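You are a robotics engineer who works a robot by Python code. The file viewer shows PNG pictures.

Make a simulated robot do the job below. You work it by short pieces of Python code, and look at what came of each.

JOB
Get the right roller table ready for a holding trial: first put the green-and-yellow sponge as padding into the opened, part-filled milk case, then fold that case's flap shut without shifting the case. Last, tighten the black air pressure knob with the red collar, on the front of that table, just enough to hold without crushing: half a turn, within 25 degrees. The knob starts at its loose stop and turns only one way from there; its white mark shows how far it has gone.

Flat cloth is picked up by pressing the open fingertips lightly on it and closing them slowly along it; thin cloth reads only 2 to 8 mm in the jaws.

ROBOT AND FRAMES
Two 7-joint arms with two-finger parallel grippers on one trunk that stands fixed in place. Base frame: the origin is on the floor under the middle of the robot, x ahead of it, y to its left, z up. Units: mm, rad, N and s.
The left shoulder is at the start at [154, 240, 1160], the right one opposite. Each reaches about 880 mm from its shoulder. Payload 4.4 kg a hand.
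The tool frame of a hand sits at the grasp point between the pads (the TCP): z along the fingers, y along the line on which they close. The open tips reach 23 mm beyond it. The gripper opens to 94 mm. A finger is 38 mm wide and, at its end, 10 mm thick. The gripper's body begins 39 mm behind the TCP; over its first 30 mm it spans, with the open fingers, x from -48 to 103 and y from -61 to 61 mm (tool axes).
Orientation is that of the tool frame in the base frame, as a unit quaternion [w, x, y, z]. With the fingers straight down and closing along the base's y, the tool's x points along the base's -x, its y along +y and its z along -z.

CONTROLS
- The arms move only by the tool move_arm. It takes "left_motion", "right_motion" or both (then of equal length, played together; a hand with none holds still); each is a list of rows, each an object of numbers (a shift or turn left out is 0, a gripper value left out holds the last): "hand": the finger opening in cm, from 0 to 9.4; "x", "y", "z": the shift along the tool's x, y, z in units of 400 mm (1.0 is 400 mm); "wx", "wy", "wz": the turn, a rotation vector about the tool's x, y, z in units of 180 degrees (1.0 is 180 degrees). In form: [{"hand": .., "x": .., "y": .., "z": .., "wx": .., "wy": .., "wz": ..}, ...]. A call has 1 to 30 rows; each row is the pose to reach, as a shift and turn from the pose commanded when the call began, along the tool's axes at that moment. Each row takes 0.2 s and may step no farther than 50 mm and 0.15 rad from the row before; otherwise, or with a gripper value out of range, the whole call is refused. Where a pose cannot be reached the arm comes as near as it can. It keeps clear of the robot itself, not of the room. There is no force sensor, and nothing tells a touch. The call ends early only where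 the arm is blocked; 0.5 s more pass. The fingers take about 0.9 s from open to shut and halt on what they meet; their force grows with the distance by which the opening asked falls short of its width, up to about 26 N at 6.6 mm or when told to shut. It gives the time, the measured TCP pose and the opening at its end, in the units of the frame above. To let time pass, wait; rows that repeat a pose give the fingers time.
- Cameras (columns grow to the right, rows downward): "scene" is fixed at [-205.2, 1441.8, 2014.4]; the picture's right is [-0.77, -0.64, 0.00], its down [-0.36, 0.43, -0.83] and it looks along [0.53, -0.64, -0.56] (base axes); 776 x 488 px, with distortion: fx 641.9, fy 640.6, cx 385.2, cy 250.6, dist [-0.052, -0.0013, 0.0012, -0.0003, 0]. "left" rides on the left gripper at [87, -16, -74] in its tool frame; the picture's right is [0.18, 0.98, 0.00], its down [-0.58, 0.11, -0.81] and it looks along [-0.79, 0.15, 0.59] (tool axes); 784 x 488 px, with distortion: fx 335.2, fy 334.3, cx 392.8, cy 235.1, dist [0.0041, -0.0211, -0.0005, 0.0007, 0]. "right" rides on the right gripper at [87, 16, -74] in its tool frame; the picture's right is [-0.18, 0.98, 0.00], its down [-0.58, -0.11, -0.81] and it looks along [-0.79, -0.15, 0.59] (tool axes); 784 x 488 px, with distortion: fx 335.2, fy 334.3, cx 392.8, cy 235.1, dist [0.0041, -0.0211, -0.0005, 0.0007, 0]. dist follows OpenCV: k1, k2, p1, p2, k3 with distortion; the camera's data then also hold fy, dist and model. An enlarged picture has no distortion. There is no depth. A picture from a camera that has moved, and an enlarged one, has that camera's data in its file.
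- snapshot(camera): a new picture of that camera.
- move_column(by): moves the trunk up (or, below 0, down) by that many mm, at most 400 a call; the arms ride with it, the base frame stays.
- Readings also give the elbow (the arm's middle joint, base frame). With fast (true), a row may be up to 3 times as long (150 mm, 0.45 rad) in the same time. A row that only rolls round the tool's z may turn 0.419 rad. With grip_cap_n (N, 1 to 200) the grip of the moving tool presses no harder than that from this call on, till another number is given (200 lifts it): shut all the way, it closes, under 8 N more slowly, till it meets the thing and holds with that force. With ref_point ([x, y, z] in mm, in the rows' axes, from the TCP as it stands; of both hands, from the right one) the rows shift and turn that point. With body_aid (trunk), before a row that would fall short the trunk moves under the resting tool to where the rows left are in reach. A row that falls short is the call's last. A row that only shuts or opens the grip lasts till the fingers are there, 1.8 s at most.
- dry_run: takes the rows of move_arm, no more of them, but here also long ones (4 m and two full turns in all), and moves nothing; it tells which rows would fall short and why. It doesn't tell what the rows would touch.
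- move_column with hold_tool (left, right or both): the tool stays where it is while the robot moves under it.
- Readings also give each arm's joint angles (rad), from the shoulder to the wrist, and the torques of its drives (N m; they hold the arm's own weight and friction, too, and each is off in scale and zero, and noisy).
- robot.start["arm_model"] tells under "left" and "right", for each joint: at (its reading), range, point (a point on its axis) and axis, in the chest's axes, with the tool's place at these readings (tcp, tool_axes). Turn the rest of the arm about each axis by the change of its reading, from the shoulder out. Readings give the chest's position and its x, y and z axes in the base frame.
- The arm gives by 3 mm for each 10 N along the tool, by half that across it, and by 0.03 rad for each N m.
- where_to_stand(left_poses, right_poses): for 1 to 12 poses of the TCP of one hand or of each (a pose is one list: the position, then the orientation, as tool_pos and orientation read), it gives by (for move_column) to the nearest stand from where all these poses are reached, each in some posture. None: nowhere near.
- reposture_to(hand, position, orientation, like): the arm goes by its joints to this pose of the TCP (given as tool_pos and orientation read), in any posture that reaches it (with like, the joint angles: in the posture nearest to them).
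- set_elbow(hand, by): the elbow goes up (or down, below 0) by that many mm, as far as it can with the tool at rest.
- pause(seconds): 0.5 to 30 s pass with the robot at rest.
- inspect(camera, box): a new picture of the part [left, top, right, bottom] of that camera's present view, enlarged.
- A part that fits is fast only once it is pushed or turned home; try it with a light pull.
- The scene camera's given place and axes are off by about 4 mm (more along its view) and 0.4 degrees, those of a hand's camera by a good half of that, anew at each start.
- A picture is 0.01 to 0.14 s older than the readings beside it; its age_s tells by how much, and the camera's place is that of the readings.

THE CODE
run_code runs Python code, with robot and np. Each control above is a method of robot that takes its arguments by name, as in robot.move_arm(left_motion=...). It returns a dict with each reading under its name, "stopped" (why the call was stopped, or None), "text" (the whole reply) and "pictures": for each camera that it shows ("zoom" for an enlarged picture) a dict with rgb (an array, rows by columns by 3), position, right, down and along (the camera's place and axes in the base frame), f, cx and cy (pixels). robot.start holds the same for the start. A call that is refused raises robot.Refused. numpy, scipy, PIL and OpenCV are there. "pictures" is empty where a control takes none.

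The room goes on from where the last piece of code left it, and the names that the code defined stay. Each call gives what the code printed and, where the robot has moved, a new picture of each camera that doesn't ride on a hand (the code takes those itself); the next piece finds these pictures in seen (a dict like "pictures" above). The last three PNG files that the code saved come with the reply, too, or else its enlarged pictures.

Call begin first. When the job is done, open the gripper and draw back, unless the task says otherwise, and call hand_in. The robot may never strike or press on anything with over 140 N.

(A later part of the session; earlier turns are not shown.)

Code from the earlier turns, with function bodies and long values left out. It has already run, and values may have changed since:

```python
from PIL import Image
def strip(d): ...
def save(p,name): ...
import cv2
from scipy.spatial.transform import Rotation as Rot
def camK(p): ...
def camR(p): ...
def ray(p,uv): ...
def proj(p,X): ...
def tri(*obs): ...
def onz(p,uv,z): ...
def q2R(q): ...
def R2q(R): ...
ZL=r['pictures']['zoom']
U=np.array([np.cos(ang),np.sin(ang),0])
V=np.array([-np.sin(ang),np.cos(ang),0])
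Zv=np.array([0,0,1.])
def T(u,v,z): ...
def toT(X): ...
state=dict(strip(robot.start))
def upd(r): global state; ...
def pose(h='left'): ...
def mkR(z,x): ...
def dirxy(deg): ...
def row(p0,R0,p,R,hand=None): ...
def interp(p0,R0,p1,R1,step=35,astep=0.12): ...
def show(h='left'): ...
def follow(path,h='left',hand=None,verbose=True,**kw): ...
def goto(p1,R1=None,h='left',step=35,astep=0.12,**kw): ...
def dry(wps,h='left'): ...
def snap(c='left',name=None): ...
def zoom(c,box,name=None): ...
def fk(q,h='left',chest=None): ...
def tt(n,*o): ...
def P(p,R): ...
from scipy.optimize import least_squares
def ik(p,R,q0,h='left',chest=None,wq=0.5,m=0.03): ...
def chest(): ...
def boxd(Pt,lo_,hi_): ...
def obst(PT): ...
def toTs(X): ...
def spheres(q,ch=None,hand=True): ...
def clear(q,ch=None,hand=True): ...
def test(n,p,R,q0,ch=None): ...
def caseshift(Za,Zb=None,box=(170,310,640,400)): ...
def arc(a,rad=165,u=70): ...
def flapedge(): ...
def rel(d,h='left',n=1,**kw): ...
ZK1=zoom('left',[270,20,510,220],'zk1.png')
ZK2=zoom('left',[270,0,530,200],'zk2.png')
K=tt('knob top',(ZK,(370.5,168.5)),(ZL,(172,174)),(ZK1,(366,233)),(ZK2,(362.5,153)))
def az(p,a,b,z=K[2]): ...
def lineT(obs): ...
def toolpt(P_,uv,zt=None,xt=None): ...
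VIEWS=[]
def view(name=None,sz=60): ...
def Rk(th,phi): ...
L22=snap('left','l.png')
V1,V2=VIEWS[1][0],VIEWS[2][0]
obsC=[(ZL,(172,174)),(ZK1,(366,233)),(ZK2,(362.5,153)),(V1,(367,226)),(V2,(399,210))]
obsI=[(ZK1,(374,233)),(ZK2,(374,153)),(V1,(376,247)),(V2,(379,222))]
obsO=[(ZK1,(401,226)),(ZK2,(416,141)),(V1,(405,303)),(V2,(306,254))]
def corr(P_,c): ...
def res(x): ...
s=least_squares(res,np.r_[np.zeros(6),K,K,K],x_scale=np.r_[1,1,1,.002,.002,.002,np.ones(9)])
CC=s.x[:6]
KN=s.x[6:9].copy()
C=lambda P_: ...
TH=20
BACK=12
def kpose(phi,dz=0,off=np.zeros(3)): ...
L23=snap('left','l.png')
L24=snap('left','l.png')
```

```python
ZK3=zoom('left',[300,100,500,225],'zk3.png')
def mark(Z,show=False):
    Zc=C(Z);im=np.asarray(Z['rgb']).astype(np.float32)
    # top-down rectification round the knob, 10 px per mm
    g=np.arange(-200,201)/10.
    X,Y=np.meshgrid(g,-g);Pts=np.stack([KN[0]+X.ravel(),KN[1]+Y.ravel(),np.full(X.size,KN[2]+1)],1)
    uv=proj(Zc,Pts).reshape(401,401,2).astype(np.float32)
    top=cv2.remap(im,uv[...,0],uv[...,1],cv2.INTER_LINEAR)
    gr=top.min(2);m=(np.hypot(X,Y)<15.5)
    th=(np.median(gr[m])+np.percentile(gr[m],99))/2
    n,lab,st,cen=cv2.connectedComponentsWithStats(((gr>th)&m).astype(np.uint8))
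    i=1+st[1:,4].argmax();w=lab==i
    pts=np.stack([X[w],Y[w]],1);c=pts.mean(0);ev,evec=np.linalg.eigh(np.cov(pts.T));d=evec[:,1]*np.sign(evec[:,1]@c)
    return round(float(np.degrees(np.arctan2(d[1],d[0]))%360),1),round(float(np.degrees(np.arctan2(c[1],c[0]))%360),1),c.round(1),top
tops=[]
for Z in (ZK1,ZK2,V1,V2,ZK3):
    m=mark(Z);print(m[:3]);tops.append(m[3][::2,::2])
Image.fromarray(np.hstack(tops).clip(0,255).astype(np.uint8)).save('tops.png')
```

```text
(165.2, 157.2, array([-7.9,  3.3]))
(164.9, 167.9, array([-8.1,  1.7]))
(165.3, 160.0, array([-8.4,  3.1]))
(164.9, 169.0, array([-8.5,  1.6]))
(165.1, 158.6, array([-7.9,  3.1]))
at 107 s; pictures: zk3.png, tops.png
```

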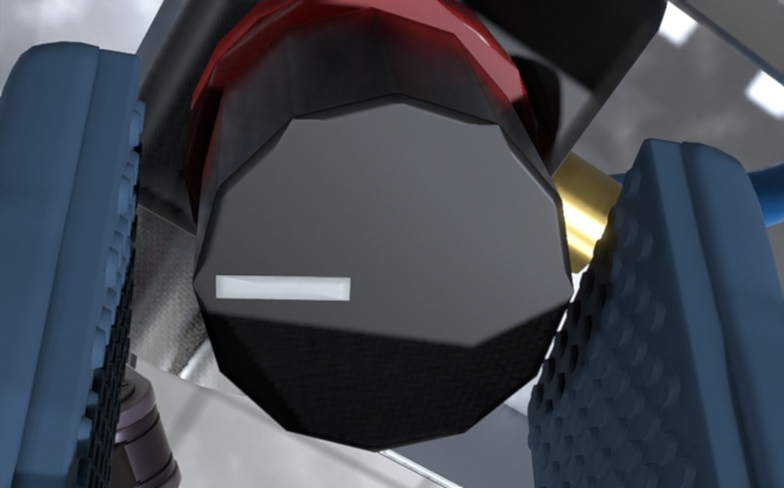

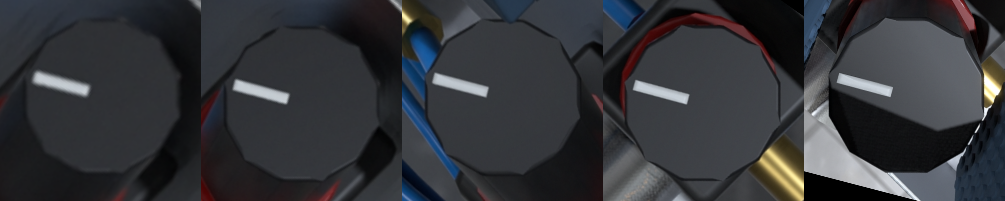

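```python
KAX=KN+np.array([0.4,0.4,0])
def turn(deg,stepdeg=4):
    p,R=pose();n=int(np.ceil(abs(deg)/stepdeg));path=[]
    for i in range(1,n+1):
        Q=Rot.from_rotvec(Zv*np.radians(deg*i/n)).as_matrix();path.append((KAX+Q@(p-KAX),Q@R))
    return follow(path)
def readmark(name=None):
    Z=zoom('left',[290,70,510,230],name);m=mark(Z);print('mark',m[:3],'turned',round((165.1-m[0]+90)%360-90,1));return m
r=upd(robot.move_arm(left_motion=[dict(hand=0)]*2,grip_cap_n=12));show()
readmark()
turn(-12)
readmark('zk.png');
```

```text
t 108.5 stop None p [430.5 556.8 961.4] T [-102.383   -8.973  961.4  ] w 31.9
 q [-0.792, 1.63, 0.785, 2.15, -1.934, 1.276, 1.728] tau [3.41, 7.33, 9.51, -0.87, -0.13, 0.16, -0.1] elb [99.0, 616.3, 1225.5] chest [107.3, -0.6, 1164.7]
mark (165.0, 160.5, array([-7.7,  2.7])) turned 0.1
t 109.4 stop None p [427.6 558.2 962.7] T [-103.423   -5.925  962.7  ] w 32.2
 q [-0.799, 1.585, 0.798, 2.162, -1.948, 1.229, 1.504] tau [2.87, 7.77, 10.37, 0.11, -0.3, -0.38, -0.12] elb [79.7, 616.0, 1216.9] chest [107.9, 0.8, 1163.2]
 err [-0.577  0.11   1.3  ] [0.154 0.424 0.543]
mark (153.5, 161.7, array([-8.4,  2.8])) turned 11.6
at 109 s; pictures: scene, zk.png
```

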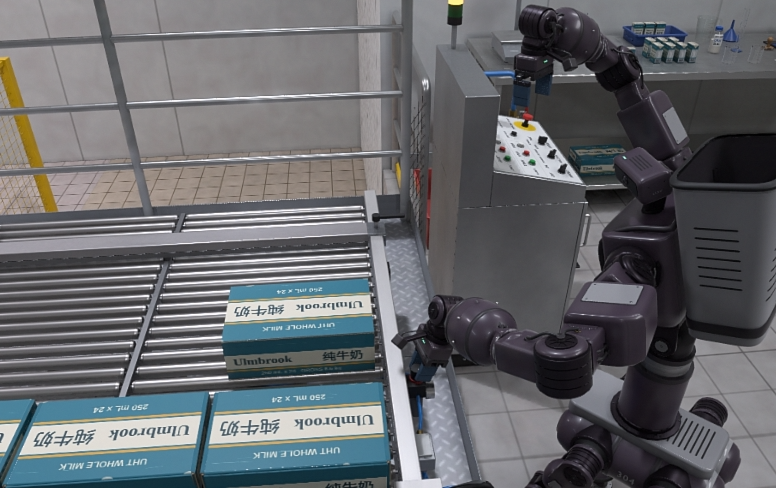

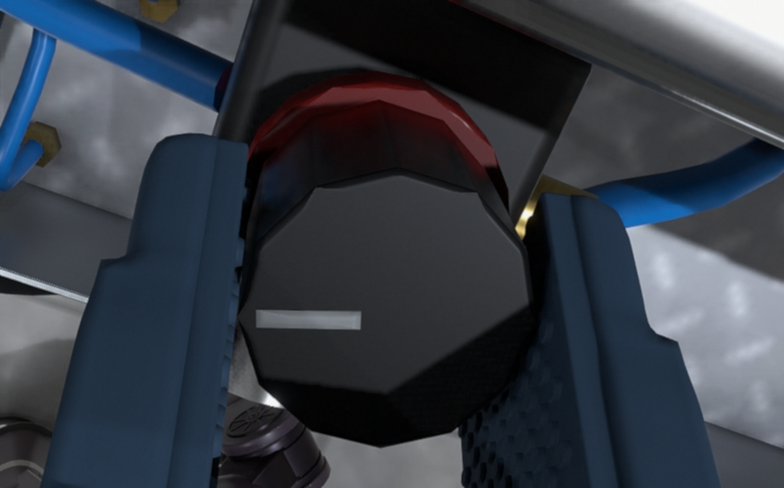

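```python
turn(-33)
readmark()
ZS=zoom('scene',[360,315,480,400],'zs.png')
r=upd(robot.move_arm(left_motion=[dict(hand=4.4)]*2));show()
readmark('zk.png');
```

```text
t 111.7 stop None p [421.9 563.4 961.9] T [-103.723    1.785  961.9  ] w 32.2
 q [-0.784, 1.456, 0.813, 2.149, -1.871, 1.087, 0.791] tau [2.74, 10.26, 11.01, -0.77, -0.37, -0.78, -0.16] elb [41.1, 611.8, 1193.2] chest [106.7, -0.7, 1164.1]
 err [-1.363 -0.751 -0.8  ] [ 0.015 -0.322 -0.404]
mark (121.1, 118.1, array([-3.8,  7.1])) turned 44.0
t 112.8 stop None p [424.6 564.9 962. ] T [-100.759    0.916  962.   ] w 43.8
 q [-0.78, 1.459, 0.812, 2.147, -1.869, 1.086, 0.785] tau [0.57, 8.77, 9.85, 0.03, -0.09, -0.11, -0.05] elb [42.0, 611.2, 1193.8] chest [107.0, -0.7, 1164.1]
mark (120.9, 124.9, array([-4.6,  6.7])) turned 44.2
at 113 s; pictures: scene, zs.png, zk.png
```

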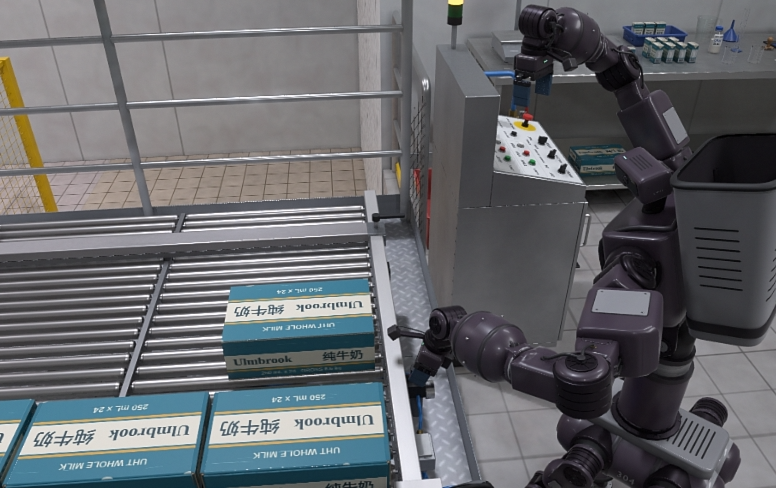

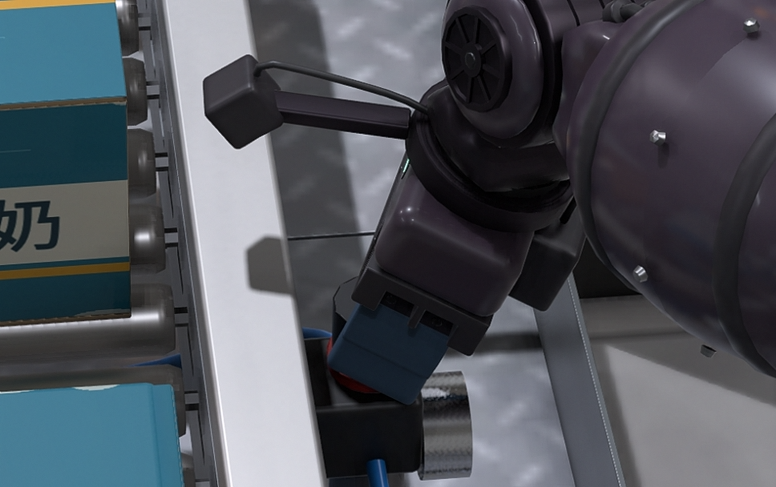

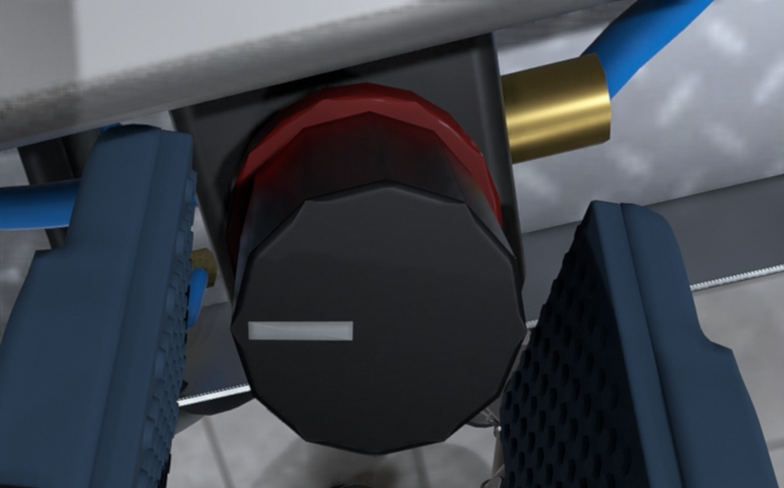

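```python
def stroke(deg=45):
    goto(*kpose(-22.5,30),step=10,verbose=False)
    follow([kpose(ph,30) for ph in np.linspace(-22.5,22.5,9)[1:]],verbose=False)
    goto(*kpose(22.5,12),step=8,verbose=False)
    r=goto(*kpose(22.5,0),step=5)
    p,R=pose()
    assert not r['stopped'] and np.linalg.norm(p-kpose(22.5)[0])<3
    readmark()
    upd(robot.move_arm(left_motion=[dict(hand=0)]*2,grip_cap_n=12));print('width',state['left_gripper_width'])
    assert 28<state['left_gripper_width']<35
    turn(-deg)
    upd(robot.move_arm(left_motion=[dict(hand=4.4)]*2))
    return readmark('zk.png')
m=stroke()
```

```text
t 117.8 stop None p [430.2 556.  961.6] T [-103.164   -9.321  961.6  ] w 43.8
 q [-0.716, 1.611, 0.726, 2.152, -1.95, 1.306, 1.714] tau [3.18, 8.25, 9.74, -0.4, -0.27, 0.12, -0.03] elb [95.8, 616.4, 1212.1] chest [106.9, -0.7, 1164.3]
 err [-0.361 -0.977  0.6  ] [-0.121 -0.185 -0.203]
mark (120.8, 117.2, array([-3.1,  6. ])) turned 44.3
width 32.1
t 122.3 stop None p [423.5 565.4 961.1] T [-101.175    2.05   961.1  ] w 32.1
 q [-0.806, 1.463, 0.829, 2.147, -1.864, 1.073, 0.782] tau [-0.42, 6.75, 9.99, -1.45, -0.27, 0.27, -0.16] elb [42.0, 607.7, 1198.3] chest [108.6, -0.8, 1164.2]
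 err [ 0.52   1.939 -0.6  ] [ 0.27  -0.446 -0.239]
mark (75.9, 77.6, array([1.6, 7.3])) turned 89.2
at 123 s; pictures: scene, zk.png
```

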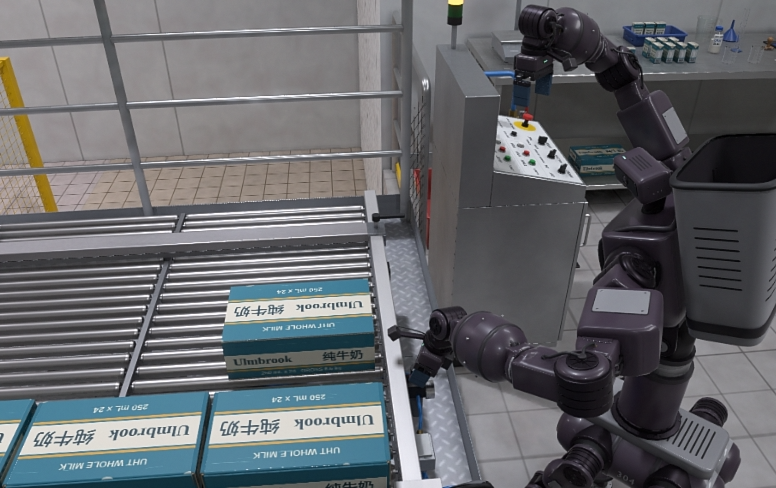

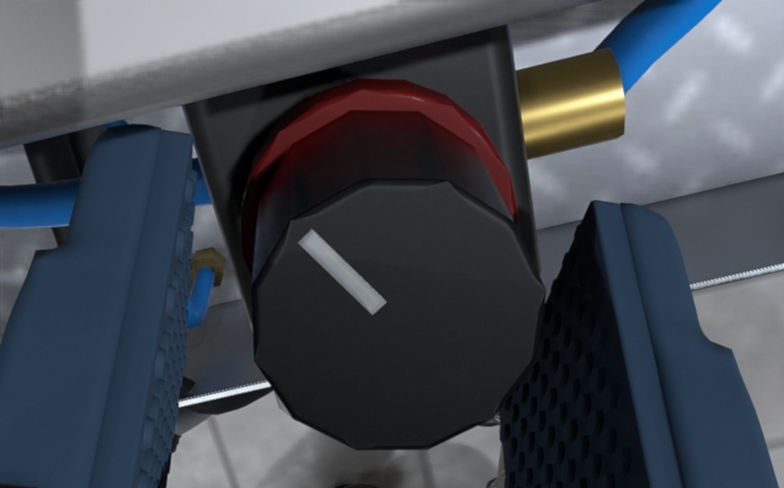

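```python
m=stroke()
done=(165.1-m[0]+90)%360-90
assert 120<done<145
m=stroke(min(47,180-done))
```

```text
t 128.6 stop None p [431.2 559.  960.7] T [-100.326   -7.926  960.7  ] w 43.9
 q [-0.794, 1.63, 0.789, 2.149, -1.937, 1.276, 1.724] tau [3.68, 7.48, 9.4, -0.99, -0.12, 0.14, -0.11] elb [99.9, 613.0, 1224.5] chest [109.0, -0.2, 1162.7]
 err [ 0.639  2.023 -0.3  ] [-0.126 -0.213 -0.047]
mark (75.7, 74.1, array([2.4, 8.4])) turned 89.4
width 31.6
t 133.2 stop None p [422.7 563.9 961.2] T [-102.805    1.566  961.2  ] w 31.6
 q [-0.796, 1.461, 0.82, 2.147, -1.868, 1.073, 0.778] tau [1.46, 8.7, 10.73, -1.42, -0.58, -0.47, -0.08] elb [41.8, 609.5, 1197.4] chest [107.6, -0.1, 1163.5]
 err [-1.27  -0.693  0.3  ] [ 0.251 -0.014 -0.259]
mark (30.9, 25.1, array([6.5, 3. ])) turned 134.2
t 139.4 stop None p [431.5 557.  960.8] T [-101.539   -9.544  960.8  ] w 44.3
 q [-0.724, 1.63, 0.719, 2.145, -1.943, 1.297, 1.723] tau [3.79, 9.2, 9.67, -0.66, -0.28, 0.14, -0.06] elb [93.9, 616.4, 1221.5] chest [106.1, 0.1, 1165.6]
 err [ 0.939  0.023 -0.2  ] [-0.065  0.1    0.009]
mark (30.8, 22.9, array([6.9, 2.9])) turned 134.3
width 32.0
t 143.6 stop None p [422.2 564.  961.8] T [-103.085    1.993  961.8  ] w 32.0
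 q [-0.827, 1.463, 0.848, 2.152, -1.861, 1.058, 0.77] tau [1.2, 7.75, 11.05, -1.13, -0.44, -0.55, -0.07] elb [41.9, 611.4, 1199.7] chest [108.4, 0.3, 1162.4]
 err [-0.632  0.999  0.5  ] [0.124 0.171 0.083]
mark (345.0, 335.6, array([ 7.4, -3.3])) turned 180.1
at 144 s; pictures: scene, zk.png
```

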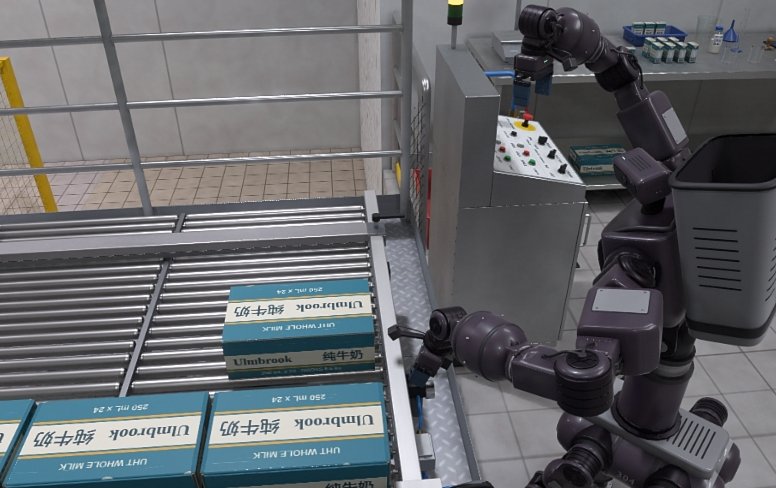

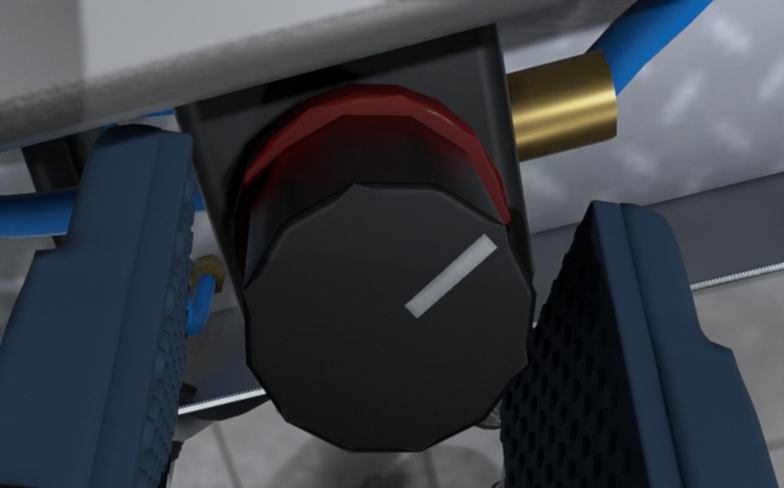

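```python
goto(*kpose(-22.5,45),step=10,verbose=False)
goto(T(-140,-4,1130),Rk(10,-22.5),step=25)
upd(robot.move_arm(left_motion=[dict(hand=9.4)],grip_cap_n=200))
goto(T(-170,-60,1180),mkR(-Zv,-V))
goto(T(-150,-90,1200),mkR(-Zv,-U))
upd(robot.pause(seconds=3))
LF=snap('left')
c=proj(LF,T(3,-95,1082))[0];ZF=zoom('left',[c[0]-150,c[1]-120,c[0]+150,c[1]+67],'zf.png')
goto(T(-210,-40,1280),mkR(-Zv,-U))
ZKe=zoom('scene',[370,340,470,420],'zke.png')
ZC6=zoom('scene',[190,265,400,397],'zc6.png');print(caseshift(ZC6))
print(state['right_tool_pos'],state['right_gripper_width'])
```

```text
t 147.5 stop None p [ 401.   532.8 1128.4] T [-140.186   -4.82  1128.4  ] w 43.8
 q [-0.789, 1.477, 1.34, 2.147, -1.445, 1.639, 0.738] tau [1.26, 8.24, 9.59, -2.67, 0.04, -0.04, -0.11] elb [46.8, 609.6, 1210.2] chest [107.1, -1.5, 1163.7]
 err [ 0.453 -0.708 -1.6  ] [ 0.112 -0.165  0.039]
t 151.0 stop None p [ 419.3  473.  1181.2] T [-169.915  -59.839 1181.2  ] w 93.6
 q [-0.677, 1.676, 1.351, 2.077, -1.208, 1.822, -0.265] tau [4.73, 8.22, 9.62, -3.28, 0.14, 0.13, -0.02] elb [115.7, 612.3, 1248.4] chest [106.1, -0.5, 1166.5]
 err [-0.056  0.174  1.2  ] [-0.361  0.024 -0.173]
t 154.2 stop None p [ 455.4  466.7 1199.7] T [-149.053  -89.966 1199.7  ] w 93.6
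 q [-0.562, 1.785, 1.248, 1.974, -1.197, 1.829, -1.829] tau [6.66, 10.3, 9.3, -3.07, 0.18, 0.05, -0.04] elb [154.0, 606.4, 1264.9] chest [106.0, -0.7, 1166.6]
 err [ 0.641  0.698 -0.3  ] [ 0.423  0.177 -0.116]
t 158.9 stop None p [ 376.4  455.3 1280.6] T [-212.641  -41.721 1280.6  ] w 93.6
 q [-0.974, 1.698, 1.901, 2.025, -1.021, 2.018, -1.763] tau [3.18, 4.02, 7.82, -4.41, 0.1, 0.04, -0.07] elb [105.6, 603.0, 1275.5] chest [106.4, -0.2, 1163.6]
 err [-0.629 -3.088  0.6  ] [-0.15   0.061  0.245]
[(array([0, 6]), 0.98, array([-0.3,  5.2,  0. ])), (array([1, 5]), 0.94, array([-0.4,  4.5,  0. ]))]
[477.5, 72.6, 1480.9] 94.2
at 159 s; pictures: scene, zf.png, zke.png, zc6.png
```

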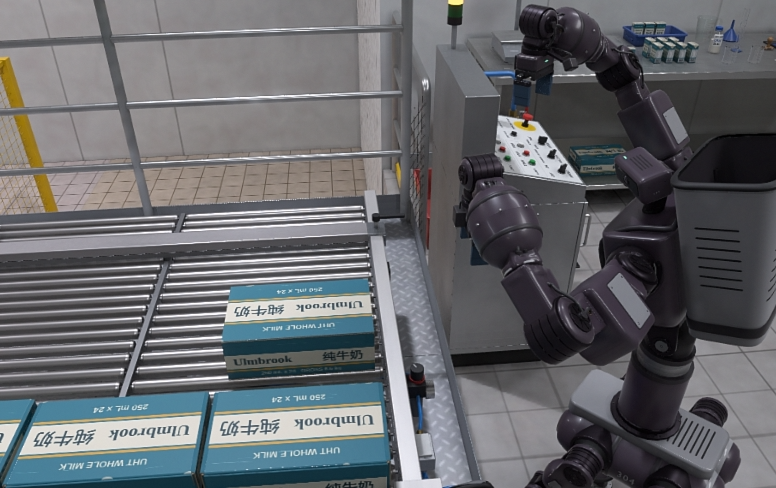

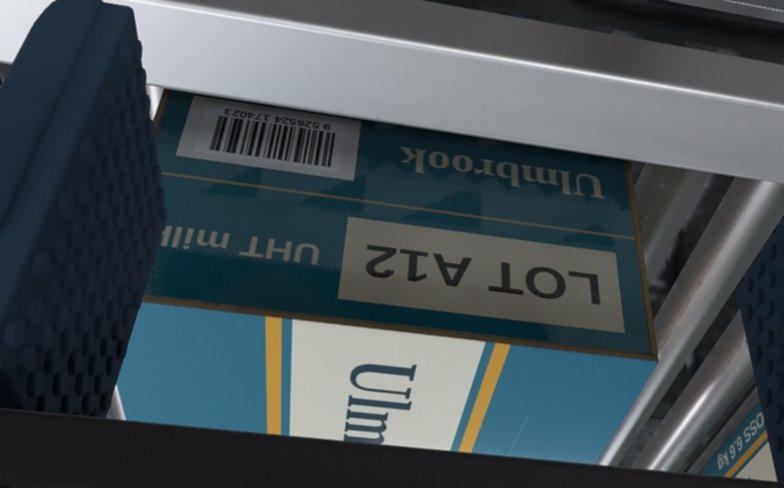

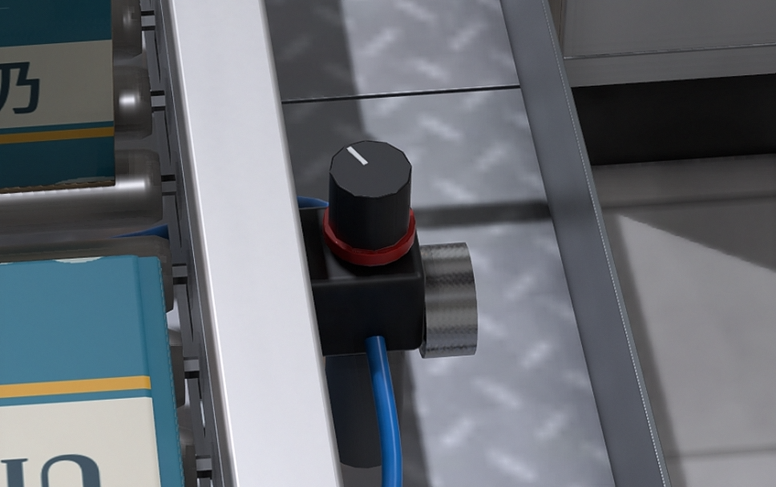

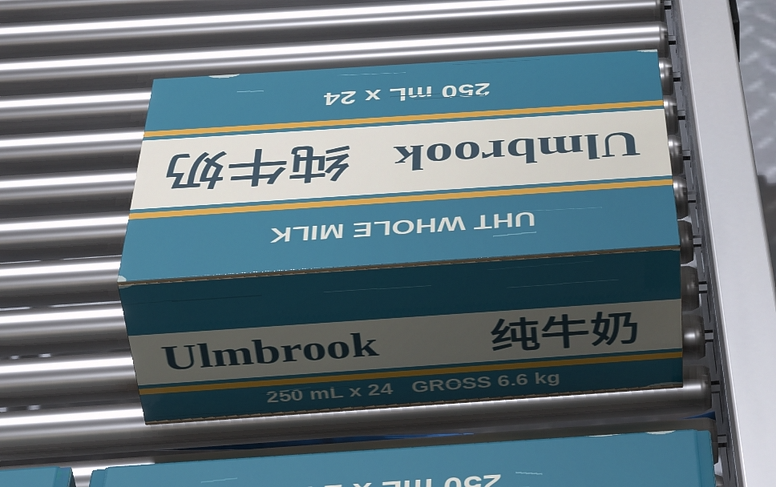

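Request:
hand_in()

```text
Handed in.
```

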